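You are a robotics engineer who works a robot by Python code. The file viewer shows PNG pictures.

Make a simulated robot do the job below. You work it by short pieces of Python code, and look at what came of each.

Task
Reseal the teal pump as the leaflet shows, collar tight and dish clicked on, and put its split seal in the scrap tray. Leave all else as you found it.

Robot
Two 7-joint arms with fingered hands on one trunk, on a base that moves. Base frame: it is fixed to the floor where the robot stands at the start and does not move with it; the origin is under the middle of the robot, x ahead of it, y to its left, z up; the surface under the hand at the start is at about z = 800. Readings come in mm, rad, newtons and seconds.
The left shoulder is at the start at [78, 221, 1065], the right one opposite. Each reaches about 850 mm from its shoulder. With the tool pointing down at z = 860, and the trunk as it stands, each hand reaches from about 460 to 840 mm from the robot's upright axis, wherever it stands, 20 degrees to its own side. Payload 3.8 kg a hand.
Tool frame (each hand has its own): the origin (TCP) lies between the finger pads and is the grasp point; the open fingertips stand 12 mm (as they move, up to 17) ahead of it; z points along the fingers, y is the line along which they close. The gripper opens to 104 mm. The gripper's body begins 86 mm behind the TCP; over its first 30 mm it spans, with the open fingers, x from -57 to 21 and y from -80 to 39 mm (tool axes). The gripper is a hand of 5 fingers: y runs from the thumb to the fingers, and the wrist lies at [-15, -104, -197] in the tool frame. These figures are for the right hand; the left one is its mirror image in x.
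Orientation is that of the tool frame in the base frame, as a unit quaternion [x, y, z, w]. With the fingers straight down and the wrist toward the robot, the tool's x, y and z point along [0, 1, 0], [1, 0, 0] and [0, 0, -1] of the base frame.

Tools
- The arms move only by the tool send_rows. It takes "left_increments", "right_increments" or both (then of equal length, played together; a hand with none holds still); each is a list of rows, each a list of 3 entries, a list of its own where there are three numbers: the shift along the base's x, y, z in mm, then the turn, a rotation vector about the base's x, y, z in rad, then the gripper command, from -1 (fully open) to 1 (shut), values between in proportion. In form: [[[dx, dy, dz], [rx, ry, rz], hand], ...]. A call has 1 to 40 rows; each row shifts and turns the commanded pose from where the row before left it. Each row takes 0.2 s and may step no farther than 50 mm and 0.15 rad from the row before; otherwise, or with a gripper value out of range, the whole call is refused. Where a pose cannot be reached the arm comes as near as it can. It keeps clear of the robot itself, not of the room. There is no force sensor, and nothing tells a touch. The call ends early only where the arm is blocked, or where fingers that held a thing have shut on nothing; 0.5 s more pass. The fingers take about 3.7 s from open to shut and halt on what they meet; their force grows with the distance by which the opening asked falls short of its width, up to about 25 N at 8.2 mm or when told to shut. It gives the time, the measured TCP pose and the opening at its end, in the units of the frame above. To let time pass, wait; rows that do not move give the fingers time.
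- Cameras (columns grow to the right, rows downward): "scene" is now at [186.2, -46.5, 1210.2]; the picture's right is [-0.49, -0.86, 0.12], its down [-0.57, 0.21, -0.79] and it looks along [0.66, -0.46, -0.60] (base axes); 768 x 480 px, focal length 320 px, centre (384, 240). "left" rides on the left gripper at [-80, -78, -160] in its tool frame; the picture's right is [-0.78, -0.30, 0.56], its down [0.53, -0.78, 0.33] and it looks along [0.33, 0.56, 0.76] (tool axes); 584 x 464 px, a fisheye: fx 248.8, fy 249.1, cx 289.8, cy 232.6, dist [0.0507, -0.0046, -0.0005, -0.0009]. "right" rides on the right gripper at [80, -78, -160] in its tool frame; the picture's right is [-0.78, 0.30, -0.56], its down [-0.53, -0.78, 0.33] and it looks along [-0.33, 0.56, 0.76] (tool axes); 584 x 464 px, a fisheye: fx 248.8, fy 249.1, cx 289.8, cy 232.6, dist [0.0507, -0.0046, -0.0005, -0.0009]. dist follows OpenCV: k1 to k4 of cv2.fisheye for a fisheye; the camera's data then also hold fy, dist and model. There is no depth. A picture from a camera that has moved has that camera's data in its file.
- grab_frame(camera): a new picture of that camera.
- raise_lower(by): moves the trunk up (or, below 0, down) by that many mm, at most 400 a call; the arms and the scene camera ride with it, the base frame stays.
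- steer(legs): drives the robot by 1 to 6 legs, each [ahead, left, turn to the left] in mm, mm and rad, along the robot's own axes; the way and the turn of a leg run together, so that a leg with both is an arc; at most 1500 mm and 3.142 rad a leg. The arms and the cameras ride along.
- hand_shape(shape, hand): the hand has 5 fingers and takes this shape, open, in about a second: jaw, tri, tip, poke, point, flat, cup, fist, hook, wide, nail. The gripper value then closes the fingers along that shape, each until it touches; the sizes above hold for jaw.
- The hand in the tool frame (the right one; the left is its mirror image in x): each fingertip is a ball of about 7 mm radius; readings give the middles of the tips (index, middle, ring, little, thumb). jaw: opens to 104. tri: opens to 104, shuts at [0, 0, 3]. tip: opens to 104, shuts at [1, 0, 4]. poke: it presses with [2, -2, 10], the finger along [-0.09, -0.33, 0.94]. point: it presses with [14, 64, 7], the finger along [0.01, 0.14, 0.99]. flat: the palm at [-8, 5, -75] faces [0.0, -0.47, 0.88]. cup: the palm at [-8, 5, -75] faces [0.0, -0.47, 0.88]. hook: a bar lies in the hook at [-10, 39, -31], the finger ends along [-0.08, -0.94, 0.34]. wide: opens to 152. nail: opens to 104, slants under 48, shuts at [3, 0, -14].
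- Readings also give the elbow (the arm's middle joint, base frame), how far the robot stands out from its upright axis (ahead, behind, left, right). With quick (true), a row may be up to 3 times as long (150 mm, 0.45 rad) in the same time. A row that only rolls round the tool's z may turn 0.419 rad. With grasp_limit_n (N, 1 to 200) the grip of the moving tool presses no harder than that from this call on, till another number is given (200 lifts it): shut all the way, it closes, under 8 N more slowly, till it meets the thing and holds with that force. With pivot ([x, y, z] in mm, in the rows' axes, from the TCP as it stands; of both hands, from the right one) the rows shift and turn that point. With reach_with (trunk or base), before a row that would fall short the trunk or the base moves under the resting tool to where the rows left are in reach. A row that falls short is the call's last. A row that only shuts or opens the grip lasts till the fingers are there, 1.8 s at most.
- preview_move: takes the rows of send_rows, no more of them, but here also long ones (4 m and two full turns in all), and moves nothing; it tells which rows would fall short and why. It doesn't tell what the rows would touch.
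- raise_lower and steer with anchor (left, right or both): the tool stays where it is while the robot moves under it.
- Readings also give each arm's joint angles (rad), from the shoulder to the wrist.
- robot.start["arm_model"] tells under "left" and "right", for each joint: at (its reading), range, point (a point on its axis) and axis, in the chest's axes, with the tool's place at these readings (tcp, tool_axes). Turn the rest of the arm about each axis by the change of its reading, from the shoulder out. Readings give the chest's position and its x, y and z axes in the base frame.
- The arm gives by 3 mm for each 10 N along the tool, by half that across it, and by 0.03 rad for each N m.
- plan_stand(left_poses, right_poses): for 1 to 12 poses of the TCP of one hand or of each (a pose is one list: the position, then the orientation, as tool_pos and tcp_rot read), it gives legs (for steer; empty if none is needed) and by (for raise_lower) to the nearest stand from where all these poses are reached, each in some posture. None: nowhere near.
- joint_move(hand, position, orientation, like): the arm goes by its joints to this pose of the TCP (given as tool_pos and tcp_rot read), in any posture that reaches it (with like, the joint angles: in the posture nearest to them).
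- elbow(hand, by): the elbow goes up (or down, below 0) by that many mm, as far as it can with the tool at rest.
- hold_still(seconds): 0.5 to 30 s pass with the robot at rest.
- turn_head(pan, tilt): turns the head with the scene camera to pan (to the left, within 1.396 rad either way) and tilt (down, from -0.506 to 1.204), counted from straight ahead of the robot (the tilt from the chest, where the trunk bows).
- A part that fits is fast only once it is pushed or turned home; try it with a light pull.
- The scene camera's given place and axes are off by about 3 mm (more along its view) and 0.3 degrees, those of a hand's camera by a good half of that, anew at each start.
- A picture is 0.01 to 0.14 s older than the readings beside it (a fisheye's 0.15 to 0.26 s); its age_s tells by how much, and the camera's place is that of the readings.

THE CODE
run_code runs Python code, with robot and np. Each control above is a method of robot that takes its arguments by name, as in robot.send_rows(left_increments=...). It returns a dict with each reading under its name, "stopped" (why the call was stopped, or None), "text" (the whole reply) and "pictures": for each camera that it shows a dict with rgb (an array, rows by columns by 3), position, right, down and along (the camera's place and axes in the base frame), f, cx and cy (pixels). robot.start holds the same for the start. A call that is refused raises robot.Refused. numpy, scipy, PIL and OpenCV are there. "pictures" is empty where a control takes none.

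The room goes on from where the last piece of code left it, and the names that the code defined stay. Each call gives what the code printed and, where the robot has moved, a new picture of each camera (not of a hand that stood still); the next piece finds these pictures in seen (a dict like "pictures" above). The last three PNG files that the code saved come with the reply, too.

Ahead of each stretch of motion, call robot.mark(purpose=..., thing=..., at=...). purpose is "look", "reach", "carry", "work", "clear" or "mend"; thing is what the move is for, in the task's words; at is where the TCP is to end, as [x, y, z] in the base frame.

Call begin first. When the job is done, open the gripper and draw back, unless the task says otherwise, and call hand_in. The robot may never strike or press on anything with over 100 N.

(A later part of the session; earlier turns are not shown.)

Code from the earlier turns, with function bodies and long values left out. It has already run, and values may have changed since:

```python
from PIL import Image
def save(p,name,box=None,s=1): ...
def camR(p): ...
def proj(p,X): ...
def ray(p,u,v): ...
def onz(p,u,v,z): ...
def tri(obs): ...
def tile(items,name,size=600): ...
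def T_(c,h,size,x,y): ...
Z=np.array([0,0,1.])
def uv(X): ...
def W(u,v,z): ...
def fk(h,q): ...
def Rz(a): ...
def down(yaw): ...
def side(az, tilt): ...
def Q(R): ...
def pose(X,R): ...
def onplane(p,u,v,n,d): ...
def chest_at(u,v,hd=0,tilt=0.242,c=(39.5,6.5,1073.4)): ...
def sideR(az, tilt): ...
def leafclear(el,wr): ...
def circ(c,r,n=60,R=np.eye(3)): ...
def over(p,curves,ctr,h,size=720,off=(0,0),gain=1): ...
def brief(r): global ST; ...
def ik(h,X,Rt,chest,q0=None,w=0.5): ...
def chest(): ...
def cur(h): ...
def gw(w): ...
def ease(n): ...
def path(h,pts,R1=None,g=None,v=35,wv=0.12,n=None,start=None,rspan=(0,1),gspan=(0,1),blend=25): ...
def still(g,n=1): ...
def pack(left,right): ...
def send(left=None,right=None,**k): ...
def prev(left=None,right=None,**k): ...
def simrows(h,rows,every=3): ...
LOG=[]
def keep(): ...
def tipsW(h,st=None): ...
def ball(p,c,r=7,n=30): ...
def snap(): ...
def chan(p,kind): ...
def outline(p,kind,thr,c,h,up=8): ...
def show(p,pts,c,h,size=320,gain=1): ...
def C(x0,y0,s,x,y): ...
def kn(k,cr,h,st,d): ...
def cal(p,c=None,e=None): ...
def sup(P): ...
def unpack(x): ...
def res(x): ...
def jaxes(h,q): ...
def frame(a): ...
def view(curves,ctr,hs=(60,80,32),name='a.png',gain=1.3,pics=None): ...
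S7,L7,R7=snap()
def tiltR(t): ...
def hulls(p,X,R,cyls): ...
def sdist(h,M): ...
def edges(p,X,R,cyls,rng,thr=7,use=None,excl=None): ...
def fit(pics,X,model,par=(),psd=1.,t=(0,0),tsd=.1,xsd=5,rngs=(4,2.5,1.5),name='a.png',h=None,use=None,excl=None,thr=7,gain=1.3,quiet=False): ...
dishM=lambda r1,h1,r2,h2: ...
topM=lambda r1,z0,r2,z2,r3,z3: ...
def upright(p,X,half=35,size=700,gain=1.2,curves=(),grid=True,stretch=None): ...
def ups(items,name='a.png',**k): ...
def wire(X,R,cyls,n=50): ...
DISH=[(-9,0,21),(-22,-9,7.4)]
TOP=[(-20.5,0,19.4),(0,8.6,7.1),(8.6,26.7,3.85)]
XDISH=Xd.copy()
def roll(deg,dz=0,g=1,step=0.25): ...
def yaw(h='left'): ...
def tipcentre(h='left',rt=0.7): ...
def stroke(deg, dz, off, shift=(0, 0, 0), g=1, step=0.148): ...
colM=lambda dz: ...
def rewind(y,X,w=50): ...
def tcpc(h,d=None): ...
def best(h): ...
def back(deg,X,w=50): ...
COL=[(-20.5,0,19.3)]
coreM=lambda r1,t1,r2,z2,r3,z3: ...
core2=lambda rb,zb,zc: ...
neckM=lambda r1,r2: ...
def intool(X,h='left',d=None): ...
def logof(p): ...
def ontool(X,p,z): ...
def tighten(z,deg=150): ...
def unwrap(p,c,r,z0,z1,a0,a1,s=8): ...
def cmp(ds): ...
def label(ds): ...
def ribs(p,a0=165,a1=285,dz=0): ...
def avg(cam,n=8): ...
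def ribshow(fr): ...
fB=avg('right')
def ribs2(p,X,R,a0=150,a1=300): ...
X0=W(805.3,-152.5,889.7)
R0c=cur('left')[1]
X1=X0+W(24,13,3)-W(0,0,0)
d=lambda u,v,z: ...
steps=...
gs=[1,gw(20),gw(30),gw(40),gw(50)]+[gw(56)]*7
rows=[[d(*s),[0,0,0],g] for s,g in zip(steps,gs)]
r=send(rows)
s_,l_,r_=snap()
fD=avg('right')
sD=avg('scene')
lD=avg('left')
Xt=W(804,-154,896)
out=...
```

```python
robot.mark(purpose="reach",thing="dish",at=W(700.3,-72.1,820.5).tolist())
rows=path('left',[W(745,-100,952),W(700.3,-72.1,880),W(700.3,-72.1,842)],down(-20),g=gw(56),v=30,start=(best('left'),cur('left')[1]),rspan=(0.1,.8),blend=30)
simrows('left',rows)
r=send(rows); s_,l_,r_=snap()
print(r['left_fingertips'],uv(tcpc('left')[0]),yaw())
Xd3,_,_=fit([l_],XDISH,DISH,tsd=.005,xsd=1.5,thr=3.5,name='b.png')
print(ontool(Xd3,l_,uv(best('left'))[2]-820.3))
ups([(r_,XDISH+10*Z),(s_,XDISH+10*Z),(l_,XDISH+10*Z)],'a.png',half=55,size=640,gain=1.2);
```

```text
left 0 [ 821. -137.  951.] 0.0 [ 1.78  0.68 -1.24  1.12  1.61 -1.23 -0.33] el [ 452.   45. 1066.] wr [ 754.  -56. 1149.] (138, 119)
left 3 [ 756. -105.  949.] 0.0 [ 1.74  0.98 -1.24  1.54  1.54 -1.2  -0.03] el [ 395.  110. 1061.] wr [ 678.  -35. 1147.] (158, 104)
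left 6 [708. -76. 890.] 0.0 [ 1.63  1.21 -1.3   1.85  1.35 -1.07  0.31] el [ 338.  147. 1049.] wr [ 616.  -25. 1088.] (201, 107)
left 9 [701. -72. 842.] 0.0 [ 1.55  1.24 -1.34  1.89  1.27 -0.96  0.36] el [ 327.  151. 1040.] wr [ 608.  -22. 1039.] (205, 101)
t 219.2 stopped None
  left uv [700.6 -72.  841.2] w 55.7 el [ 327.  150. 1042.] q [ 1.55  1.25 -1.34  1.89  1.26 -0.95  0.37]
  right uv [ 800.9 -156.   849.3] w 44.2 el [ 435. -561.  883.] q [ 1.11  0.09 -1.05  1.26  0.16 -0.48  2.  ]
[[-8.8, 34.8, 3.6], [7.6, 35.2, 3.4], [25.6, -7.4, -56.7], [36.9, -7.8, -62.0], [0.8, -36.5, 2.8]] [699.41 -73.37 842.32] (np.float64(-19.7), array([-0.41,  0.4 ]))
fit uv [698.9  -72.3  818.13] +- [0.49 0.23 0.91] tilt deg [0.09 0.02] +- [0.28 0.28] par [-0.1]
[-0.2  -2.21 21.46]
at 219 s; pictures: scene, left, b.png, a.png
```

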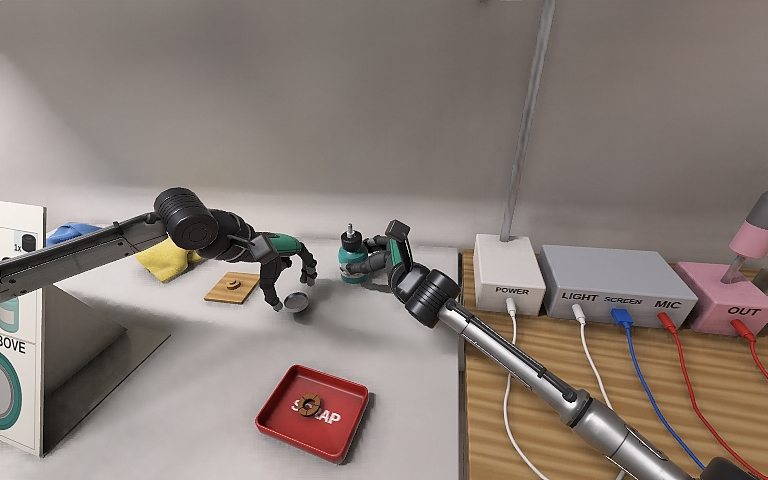

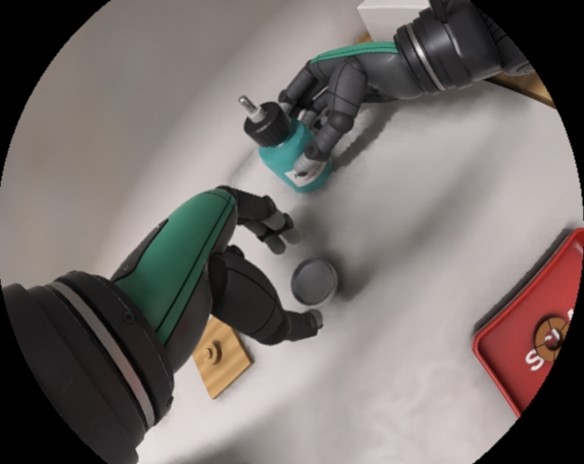

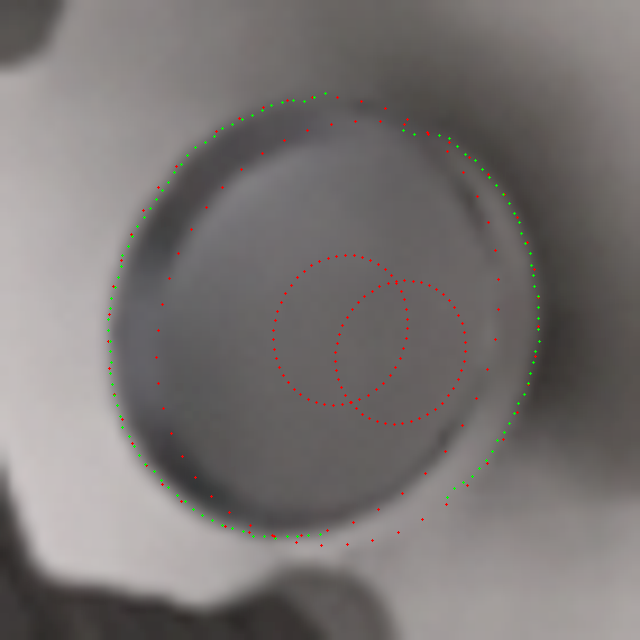

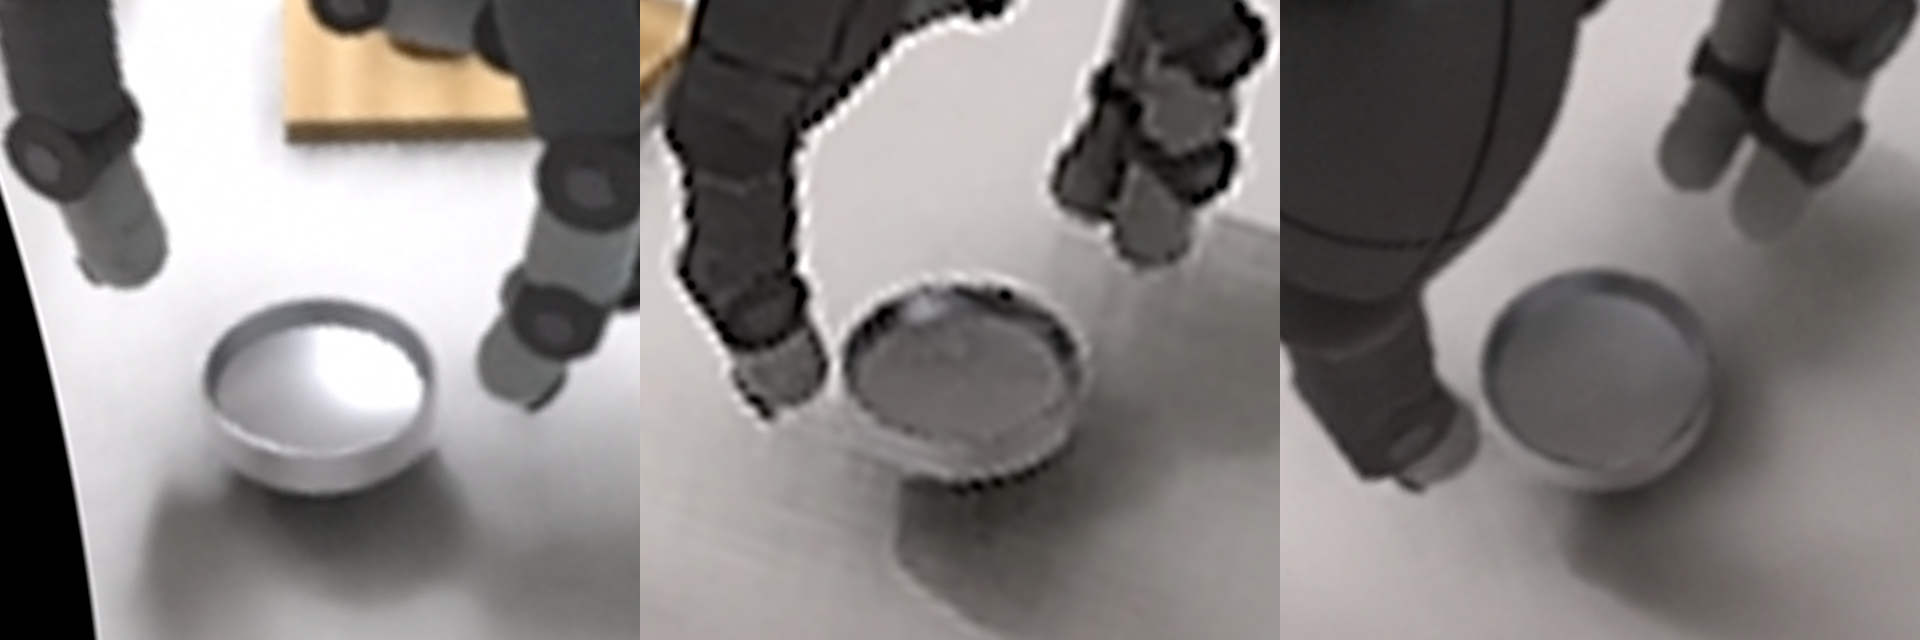

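```python
X0=best('left')
rows=path('left',[X0+np.array(d(-0.7,-0.4,-21.3))],g=gw(51),v=8,start=(X0,cur('left')[1]))
r=send(rows); s_,l_,r_=snap()
print(r['left_fingertips'],uv(tcpc('left')[0]),yaw())
Xd3,_,_=fit([l_],XDISH,DISH,tsd=.005,xsd=1.5,thr=3.5,name=None)
print(ontool(Xd3,l_,uv(best('left'))[2]-820.3))
ups([(r_,XDISH),(s_,XDISH),(l_,XDISH)],'a.png',half=48,size=640,gain=1.2);
Xs=W(804.5,-153,934.5)
ups([(R7,Xs),(S7,Xs),(L7,Xs)],'b.png',half=48,size=640,gain=1.2);
```

```text
t 220.3 stopped None
  left uv [701.  -74.4 822.6] w 50.0 el [ 325.  151. 1036.] q [ 1.55  1.24 -1.4   1.89  1.24 -0.9   0.39]
  right uv [ 801.  -156.   849.2] w 44.9 el [ 436. -562.  887.] q [ 1.11  0.09 -1.05  1.26  0.16 -0.48  2.  ]
[[-8.3, 32.4, 3.8], [9.5, 32.9, 3.9], [25.6, -7.4, -56.7], [36.9, -7.8, -62.0], [0.1, -32.7, 4.0]] [699.91 -73.43 821.45] (np.float64(-19.7), array([-0.41,  0.4 ]))
fit uv [699.61 -72.16 819.43] +- [0.49 0.23 0.81] tilt deg [0.05 0.07] +- [0.27 0.28] par [-0.02]
[ 0.96 -0.87  1.72]
at 220 s; pictures: scene, left, a.png, b.png
```

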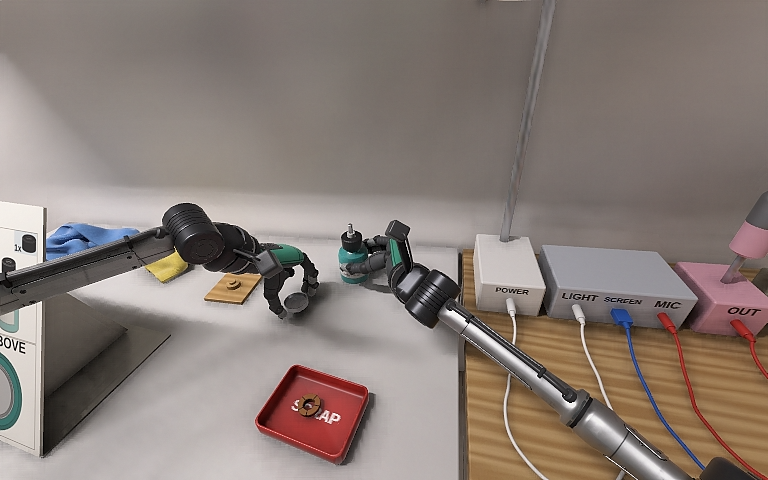

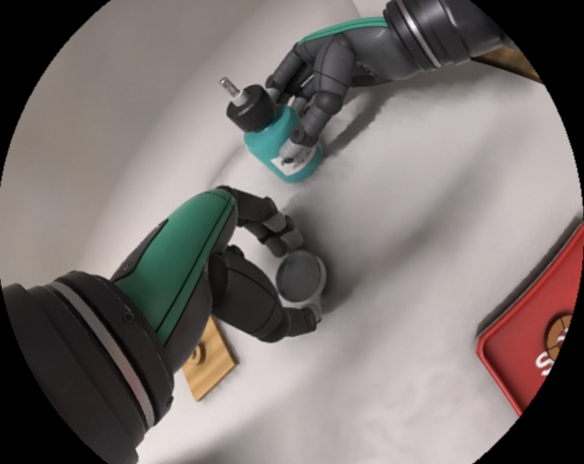

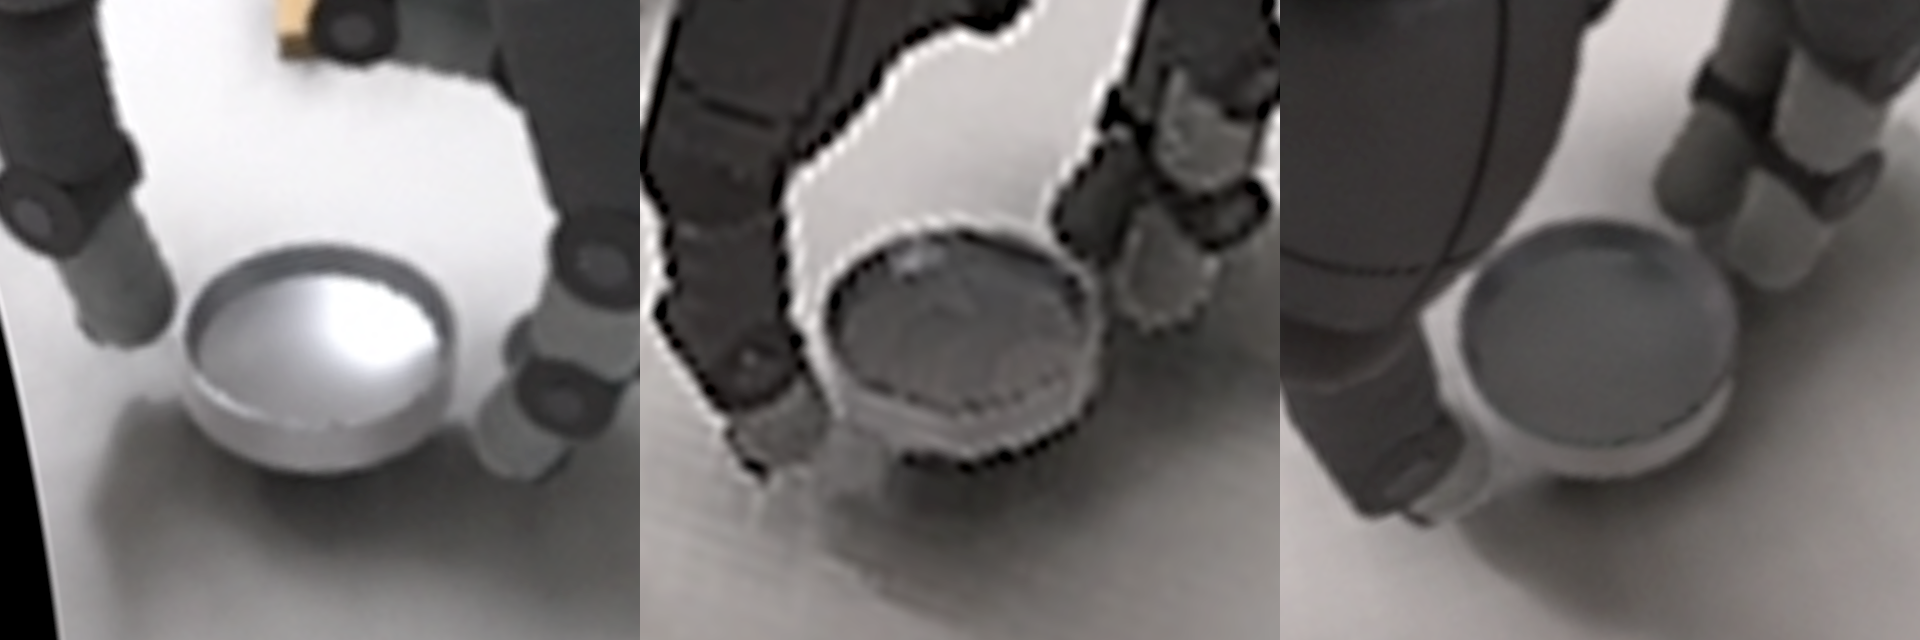

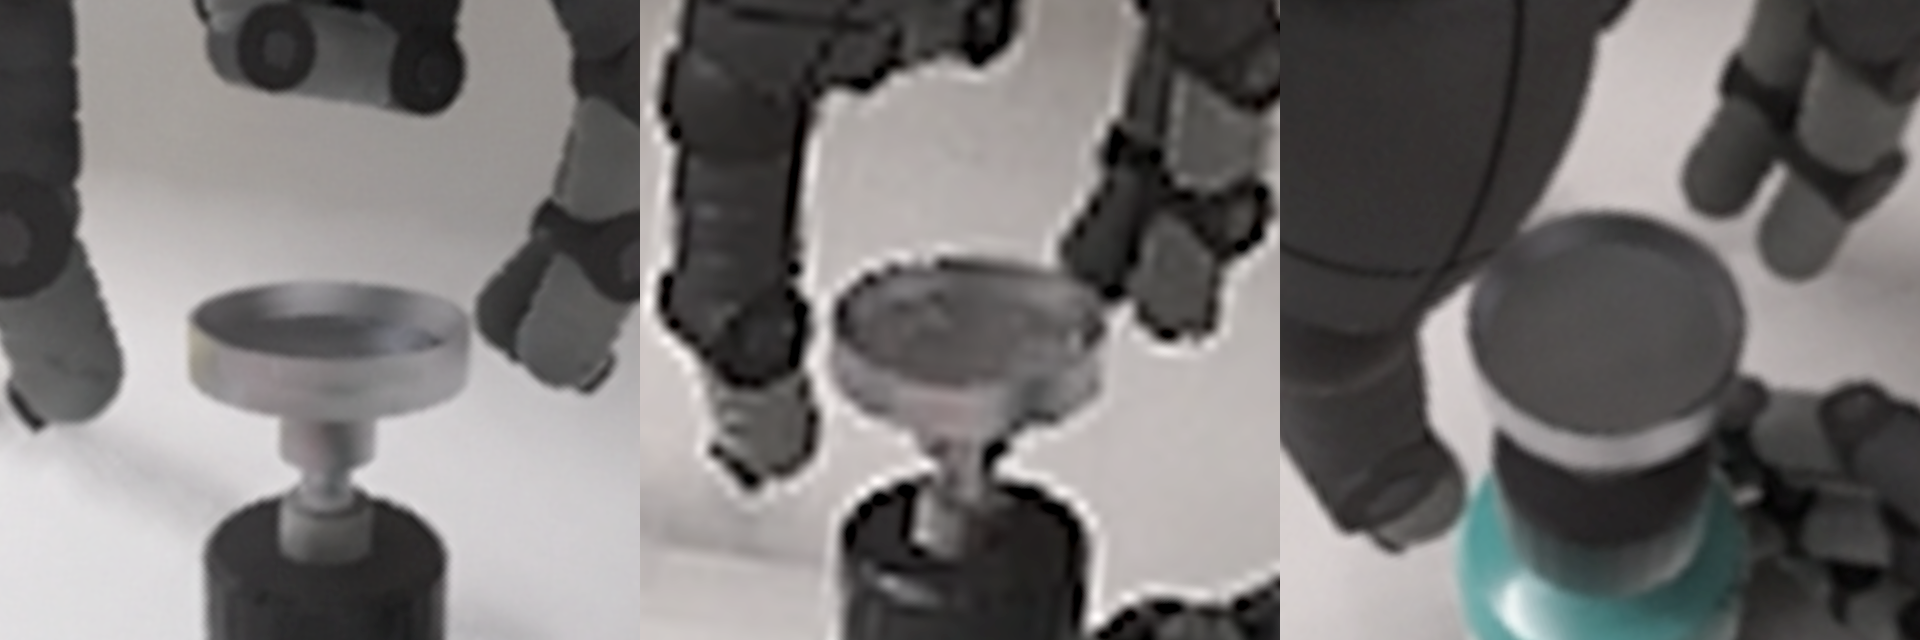

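```python
r=send([[[0,0,-1.0],[0,0,0],gw(51)],[[0,0,-0.8],[0,0,0],gw(47)]]+still(1)); s_,l_,r_=snap()
print(r['left_fingertips'],tipcentre(),uv(tcpc('left')[0]),yaw())
ups([(r_,XDISH),(s_,XDISH),(l_,XDISH)],'a.png',half=48,size=640,gain=1.2);
```

```text
t 223.0 stopped None
  left uv [700.9 -73.2 819.5] w 32.9 el [ 327.  149. 1039.] q [ 1.54  1.24 -1.4   1.89  1.23 -0.9   0.39]
  right uv [ 800.9 -156.1  849.3] w 44.9 el [ 436. -562.  887.] q [ 1.11  0.09 -1.05  1.25  0.16 -0.48  2.  ]
[[-8.2, 23.1, 3.9], [8.6, 23.6, 3.0], [25.5, -5.2, -65.0], [36.7, -6.5, -69.9], [-0.5, -25.5, 3.2]] [ 0.9  -0.01 24.83] [699.79 -73.8  819.73] (np.float64(-19.7), array([-0.49,  0.48]))
at 223 s; pictures: scene, left, a.png
```

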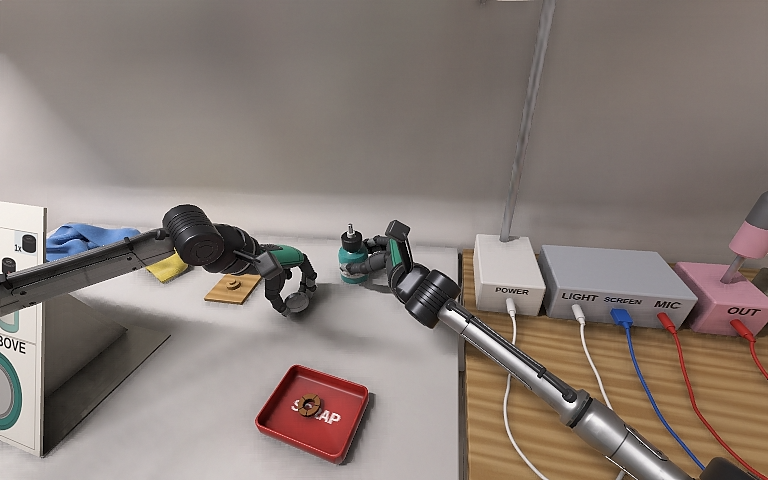

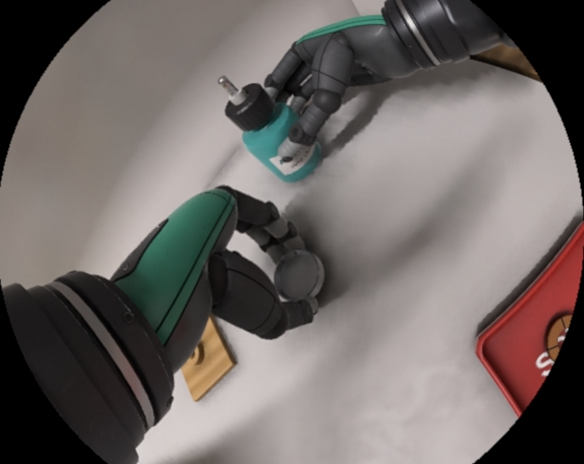

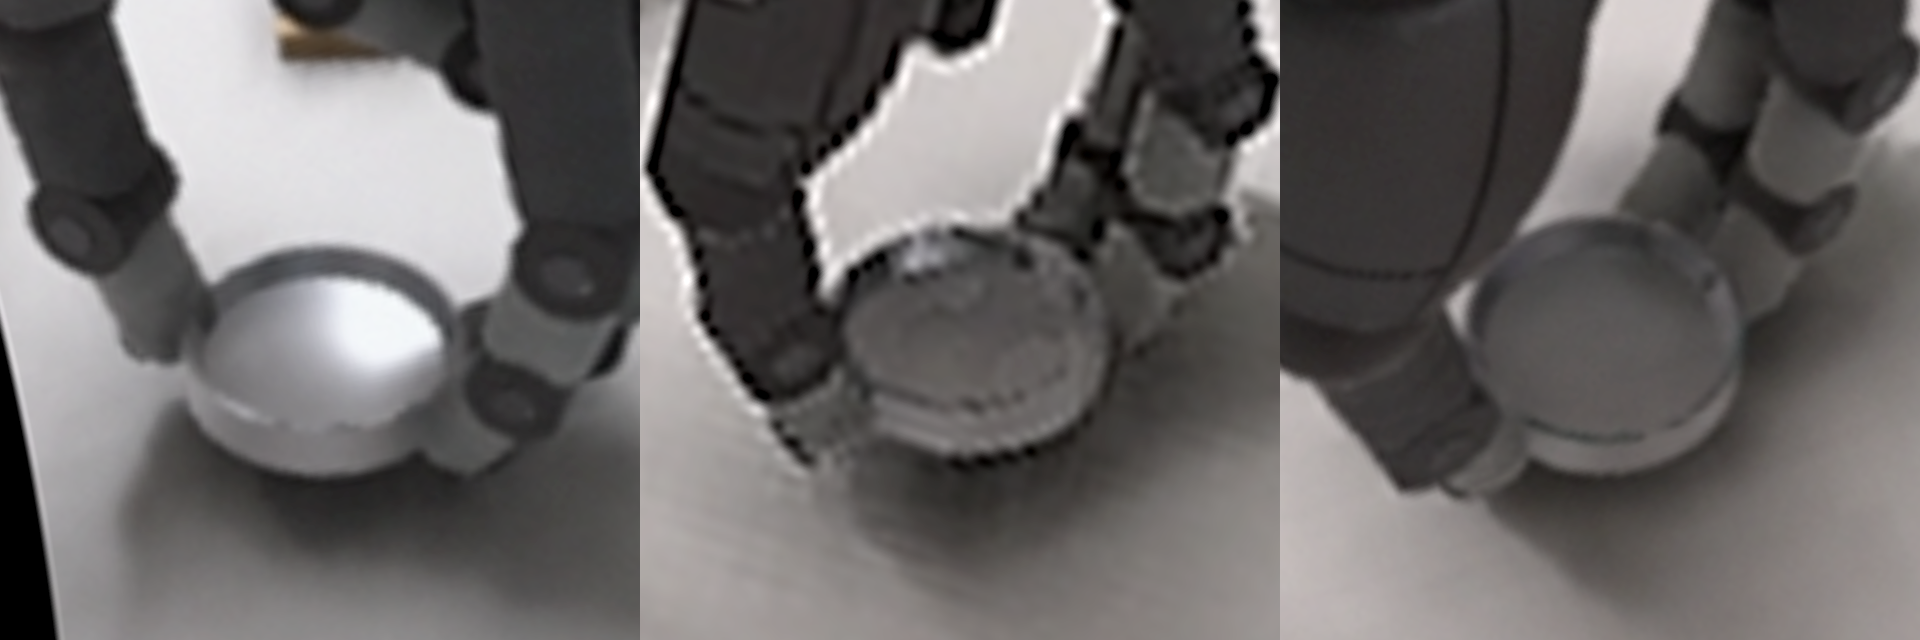

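```python
robot.mark(purpose="carry",thing="dish",at=W(803.8,-155.3,934).tolist())
rows=path('left',[W(703,-75,880),W(750,-110,966),W(803.8,-155.3,968),W(803.8,-155.3,951)],down(-35),v=28,start=(best('left'),cur('left')[1]),rspan=(0.15,.85),blend=30)
r=send(rows); s_,l_,r_=snap()
print(r['left_fingertips'],tipcentre(),uv(tcpc('left')[0]),yaw())
sE,lE,rE=avg('scene'),avg('left'),avg('right')
Xm=W(804,-155.3,922)
ups([(rE,Xm),(sE,Xm),(lE,Xm)],'a.png',half=48,size=640,gain=1.2);
```

```text
t 226.4 stopped None
  left uv [ 804.1 -155.4  950.7] w 31.2 el [ 441.   58. 1066.] q [ 1.78  0.74 -1.27  1.3   1.51 -1.2  -0.06]
  right uv [ 801.2 -156.3  849. ] w 44.9 el [ 436. -562.  887.] q [ 1.11  0.09 -1.05  1.26  0.16 -0.48  2.  ]
[[-8.5, 24.5, 4.1], [8.6, 23.6, 3.0], [25.1, -4.4, -65.3], [36.7, -6.5, -69.9], [0.0, -24.0, 3.4]] [-1.16  1.15 24.48] [ 802.36 -155.67  950.76] (np.float64(-35.3), array([ 0.21, -0.27]))
at 226 s; pictures: scene, left, a.png
```

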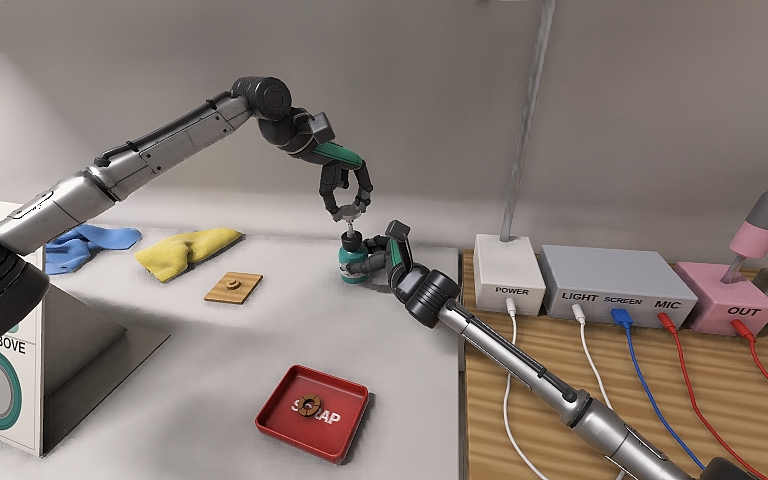

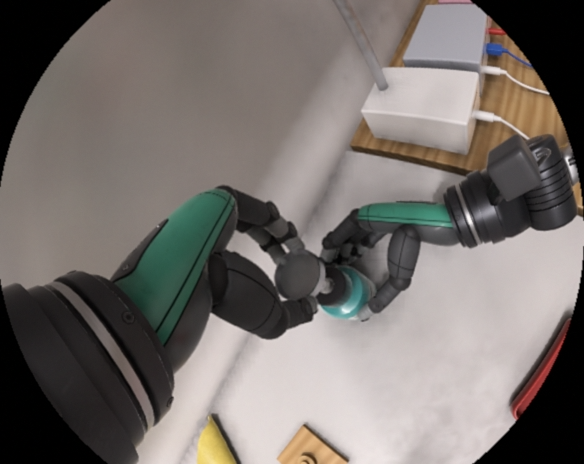

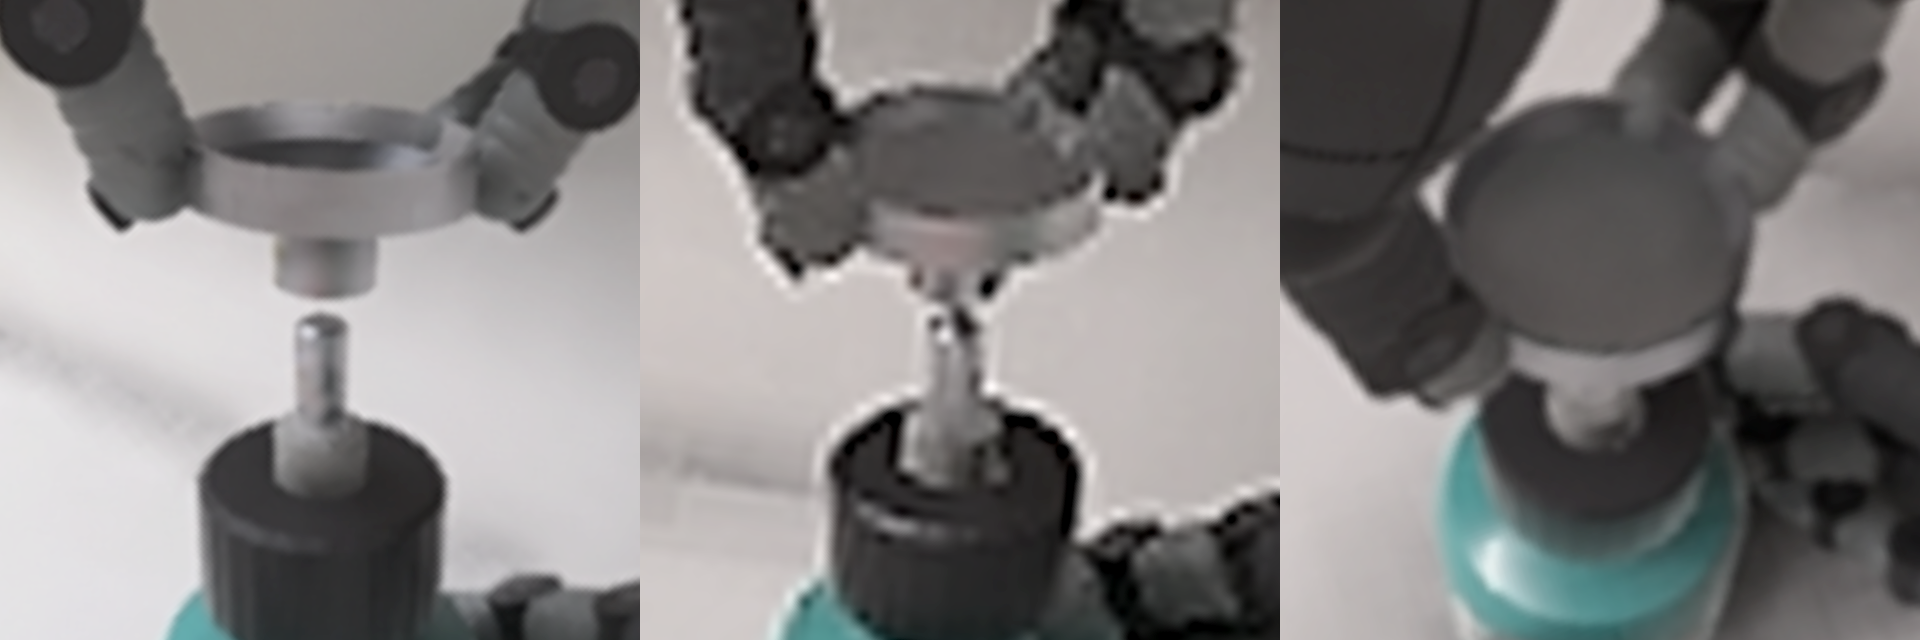

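```python
vs=ups([(rE,Xm),(sE,Xm),(lE,Xm+5*Z)],'a.png',half=20,size=640,gain=1.2)
print([uv(v['right']).round(2) for v in vs],[uv(v['along']).round(2) for v in vs])
res={}
for nm,p in (('r',rE),('s',sE),('l',lE)):
    Xa,Ra_,_=fit([p],W(803.6,-155.4,950.5),DISH,tsd=.01,xsd=.7,thr=3.5,name='b.png' if nm=='l' else None,rngs=(2,1.5,1))
    Xb,Rb_,_=fit([p],W(803.8,-155.2,895.6),TOP if nm!='l' else TOP[:2],tsd=.005,xsd=.7,thr=4,name='c.png' if nm=='l' else None,rngs=(2,1.5,1))
    res[nm]=(Xa,Xb,cal(p)['position'])
A=[];b=[]
for nm,(Xa,Xb,C) in res.items():
    dv=(Xa+Xb)/2-C; dv/=np.linalg.norm(dv); a=np.cross(dv,Z); a/=np.linalg.norm(a); bb=np.cross(dv,a); w=.5 if nm=='s' else 1
    for e in (a,bb): A.append(w*e); b.append(w*e@(Xa-Xb))
x=np.linalg.lstsq(np.array(A),np.array(b),rcond=None)[0]; print(uv(x),np.array(A)@x-b)
```

```text
[array([ 0.68, -0.73,  0.  ]), array([ 0.33, -0.95,  0.  ]), array([ 0.16, -0.99,  0.  ])] [array([ 0.68,  0.63, -0.36]), array([ 0.82,  0.28, -0.5 ]), array([ 0.51,  0.08, -0.85])]
fit uv [ 804.29 -156.84  950.47] +- [0.39 0.35 0.13] tilt deg [ 0.74 -1.32] +- [0.16 0.14] par [0.13]
fit uv [ 803.62 -155.94  895.65] +- [0.29 0.26 0.25] tilt deg [-0.27 -0.01] +- [0.22 0.2 ] par [0.07]
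fit uv [ 803.71 -155.23  950.84] +- [0.59 0.31 0.36] tilt deg [ 0.13 -0.23] +- [0.52 0.51] par [-0.]
fit uv [ 803.79 -154.69  895.79] +- [0.57 0.25 0.42] tilt deg [-0.04 -0.01] +- [0.28 0.26] par [-0.06]
fit uv [ 803.09 -155.23  950.07] +- [0.33 0.09 0.51] tilt deg [-0.14 -0.22] +- [0.45 0.49] par [-0.03]
fit uv [ 803.07 -154.93  895.3 ] +- [0.3  0.11 0.61] tilt deg [ 0.06 -0.05] +- [0.28 0.27] par [0.01]
[ 0.52 -0.49 54.59] [-0.4   0.15  0.08  0.05  0.27 -0.31]
at 226 s; pictures: a.png, b.png, c.png
```

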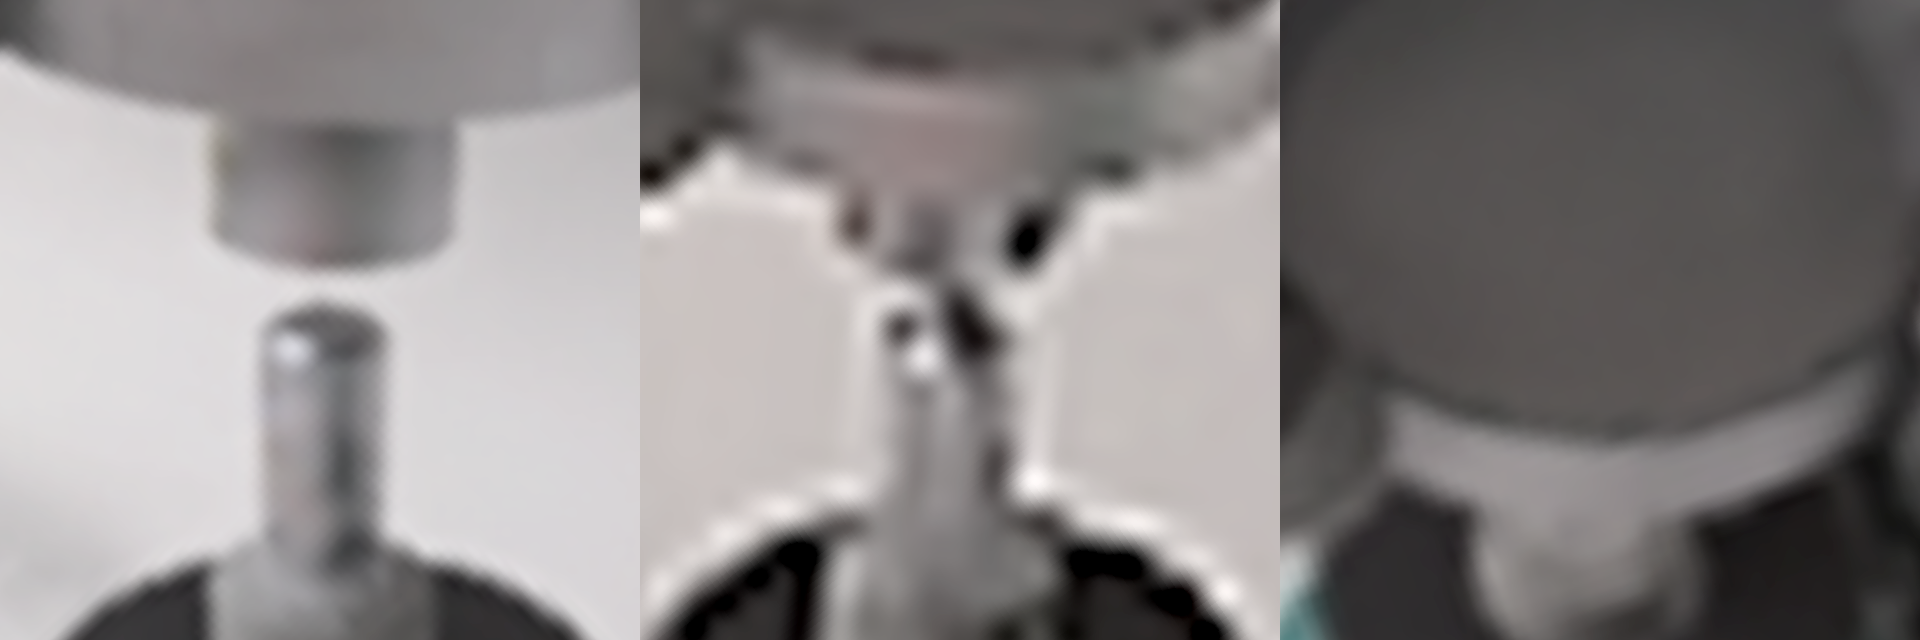

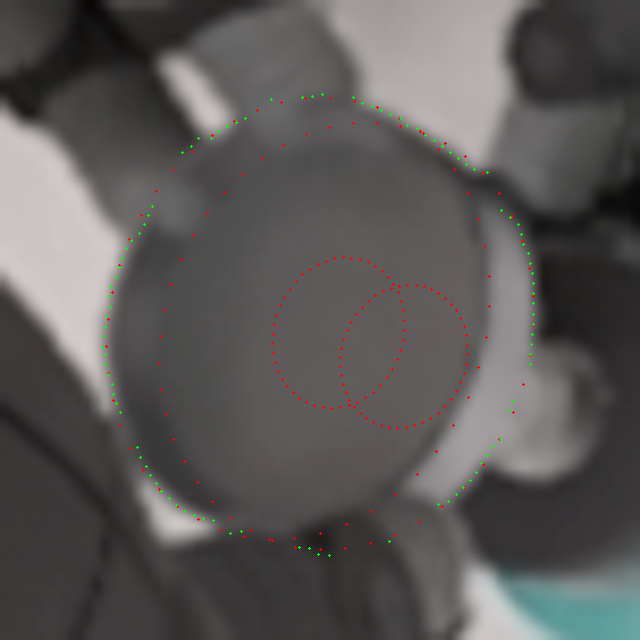

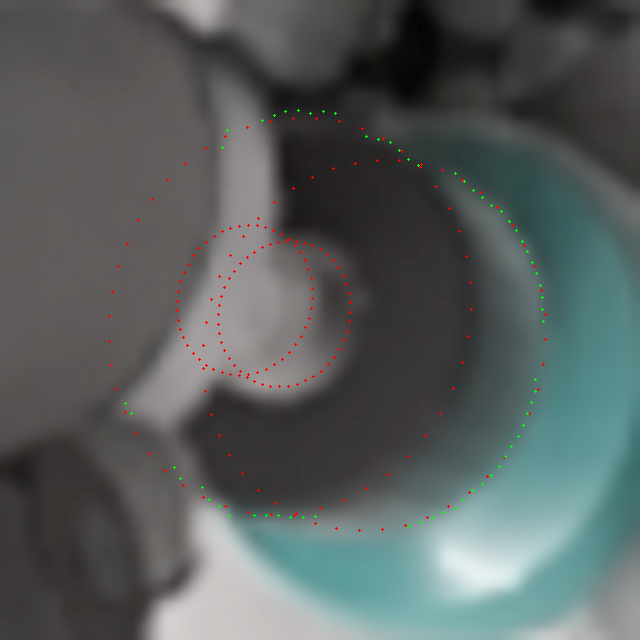

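```python
rows=[[d(-0.15,0.2,-1.5),[0,0,0],1],[d(-0.15,0.2,-3),[0,0,0],1],[d(0,0,-3),[0,0,0],1],[d(0,0,-2.5),[0,0,0],1],[d(0,0,-2),[0,0,0],1]]
r=send(rows); s_,l_,r_=snap()
def dishcheck(h,name='a.png'):
    s_,l_,r_=avg('scene',4),avg('left',4),avg('right',6)
    print(ST['left_fingertips'],uv(tcpc('left')[0]),uv(tcpc('right')[0]),yaw())
    Xb,_,_=fit([r_],W(803.8,-155.2,895.6),TOP[:2],tsd=.005,xsd=1,thr=4,name=None,rngs=(4,2.5,1.5,1))
    Xa,_,_=fit([r_],Xb+h*Z,DISH,tsd=.01,xsd=1,thr=3.5,name=None,rngs=(4,2.5,1.5,1))
    dv=(Xa+Xb)/2-cal(r_)['position']; hv=dv*[1,1,0]; D=Xa-Xb; D=D-dv*(D@hv)/(dv@hv)
    print('dish over collar',uv(D))
    ups([(r_,Xm),(s_,Xm),(l_,Xm)],name,half=48,size=640,gain=1.2); return r_,Xb
rF,XbF=dishcheck(42.6)
Xb7,_,_=fit([R7],W(804.5,-153.2,896),TOP[:2],tsd=.005,xsd=1,thr=4,name=None,rngs=(4,2.5,1.5,1))
Xa7,_,_=fit([R7],Xb7+39*Z,DISH,tsd=.01,xsd=1,thr=3.5,name=None,rngs=(4,2.5,1.5,1))
dv=(Xa7+Xb7)/2-cal(R7)['position']; hv=dv*[1,1,0]; D=Xa7-Xb7; print('orig',uv(D-dv*(D@hv)/(dv@hv)))
ups([(R7,Xb7+18*Z),(rF,XbF+18*Z)],'b.png',half=32,size=640,gain=1.2);
```

```text
t 227.9 stopped None
  left uv [ 801.7 -155.2  939. ] w 31.1 el [ 441.   61. 1064.] q [ 1.78  0.75 -1.3   1.31  1.52 -1.16 -0.06]
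  right uv [ 801.2 -156.   848.9] w 44.9 el [ 436. -562.  887.] q [ 1.11  0.09 -1.05  1.25  0.16 -0.48  2.  ]
[[-8.5, 24.5, 4.1], [8.6, 23.6, 3.0], [25.1, -4.4, -65.3], [36.7, -6.5, -69.9], [-0.9, -25.1, 3.2]] [ 803.7  -155.23  939.34] [ 801.43 -157.31  847.76] (np.float64(-35.3), array([ 0.37, -0.29]))
fit uv [ 802.92 -155.06  895.54] +- [0.42 0.39 0.37] tilt deg [-0.2  -0.21] +- [0.25 0.25] par [0.06]
fit uv [ 803.25 -155.11  938.86] +- [0.44 0.39 0.19] tilt deg [ 0.85 -1.16] +- [0.15 0.16] par [0.01]
dish over collar [ 0.18 -0.19 43.4 ]
fit uv [ 805.24 -153.46  896.3 ] +- [0.43 0.41 0.37] tilt deg [-0.23 -0.31] +- [0.23 0.24] par [0.02]
fit uv [ 805.52 -153.98  935.33] +- [0.4  0.37 0.18] tilt deg [1.18 0.24] +- [0.15 0.15] par [-0.02]
orig [ 0.39 -0.41 38.97]
at 228 s; pictures: scene, left, a.png, b.png
```

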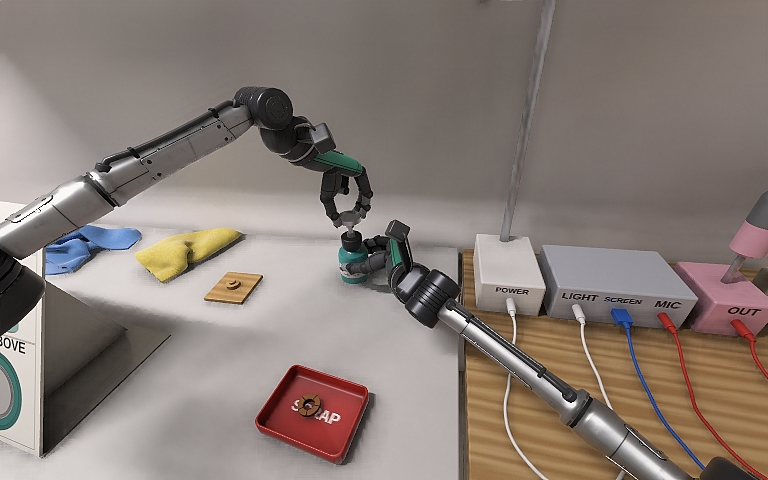

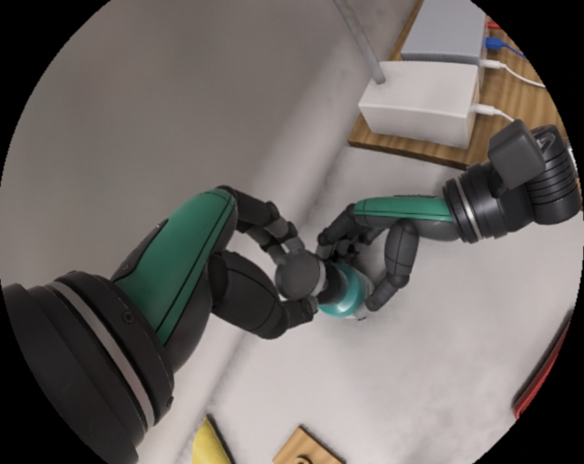

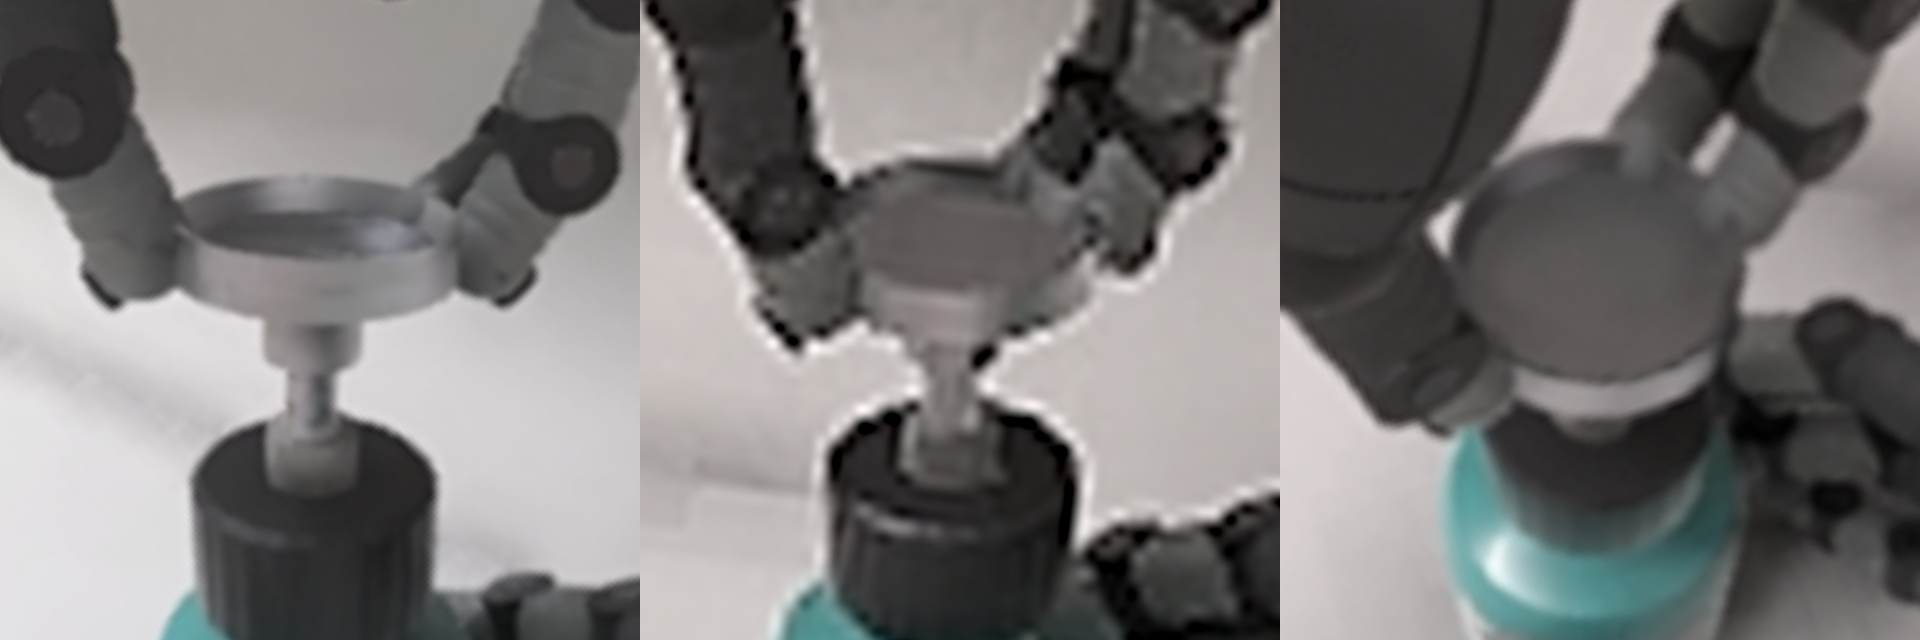

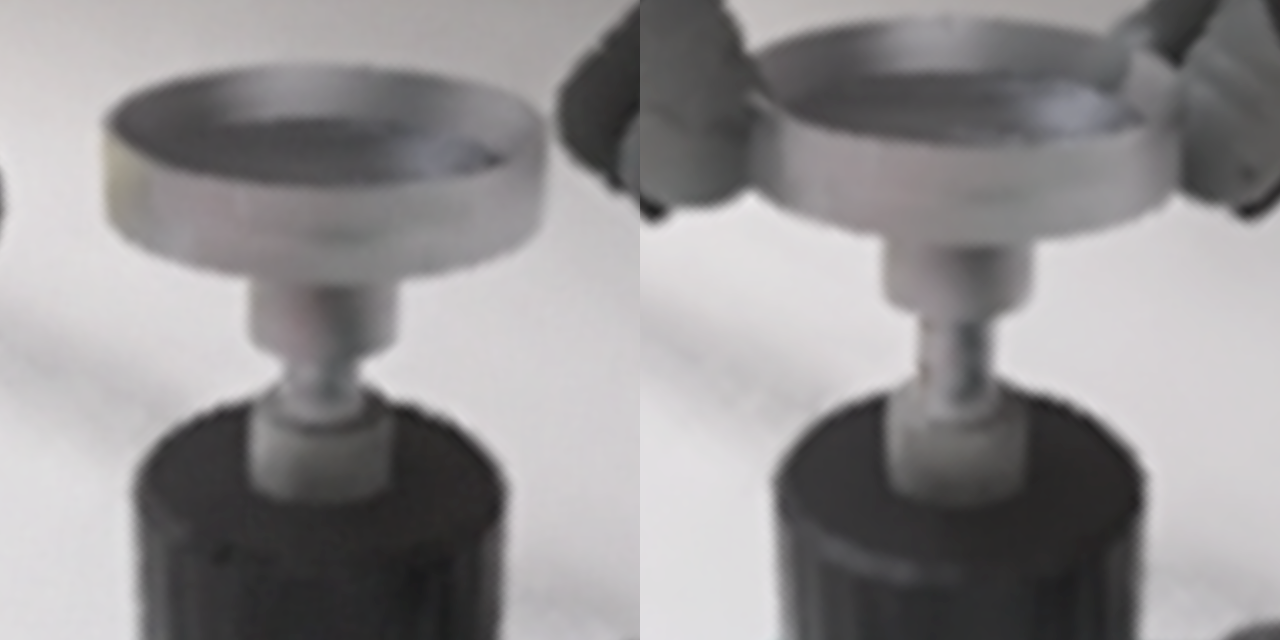

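```python
robot.mark(purpose="work",thing="dish",at=W(803.3,-155,930).tolist())
r=send([[[0,0,z],[0,0,0],1] for z in (-1.5,-2,-2,-2,-1.5)]); snap()
rG,XbG=dishcheck(39.5)
ups([(R7,Xb7+18*Z),(rG,XbG+18*Z)],'b.png',half=32,size=640,gain=1.2);
```

```text
t 229.0 stopped None
  left uv [ 803.4 -153.6  935. ] w 31.1 el [ 439.   63. 1061.] q [ 1.77  0.76 -1.3   1.32  1.51 -1.15 -0.06]
  right uv [ 801.1 -156.2  848.8] w 45.1 el [ 436. -562.  887.] q [ 1.12  0.09 -1.05  1.25  0.16 -0.48  2.  ]
[[-8.5, 24.5, 4.1], [8.6, 22.8, 3.1], [25.1, -4.4, -65.3], [36.7, -6.5, -69.9], [-0.9, -25.1, 3.2]] [ 802.34 -153.94  934.76] [ 801.35 -157.41  847.66] (np.float64(-35.1), array([-0.11, -0.23]))
fit uv [ 803.12 -155.23  895.44] +- [0.42 0.39 0.37] tilt deg [-0.27 -0.2 ] +- [0.25 0.25] par [0.05]
fit uv [ 803.59 -155.17  935.21] +- [0.45 0.4  0.21] tilt deg [-0.12 -1.05] +- [0.16 0.17] par [0.1]
dish over collar [ 0.19 -0.2  39.94]
at 229 s; pictures: scene, left, a.png, b.png
```

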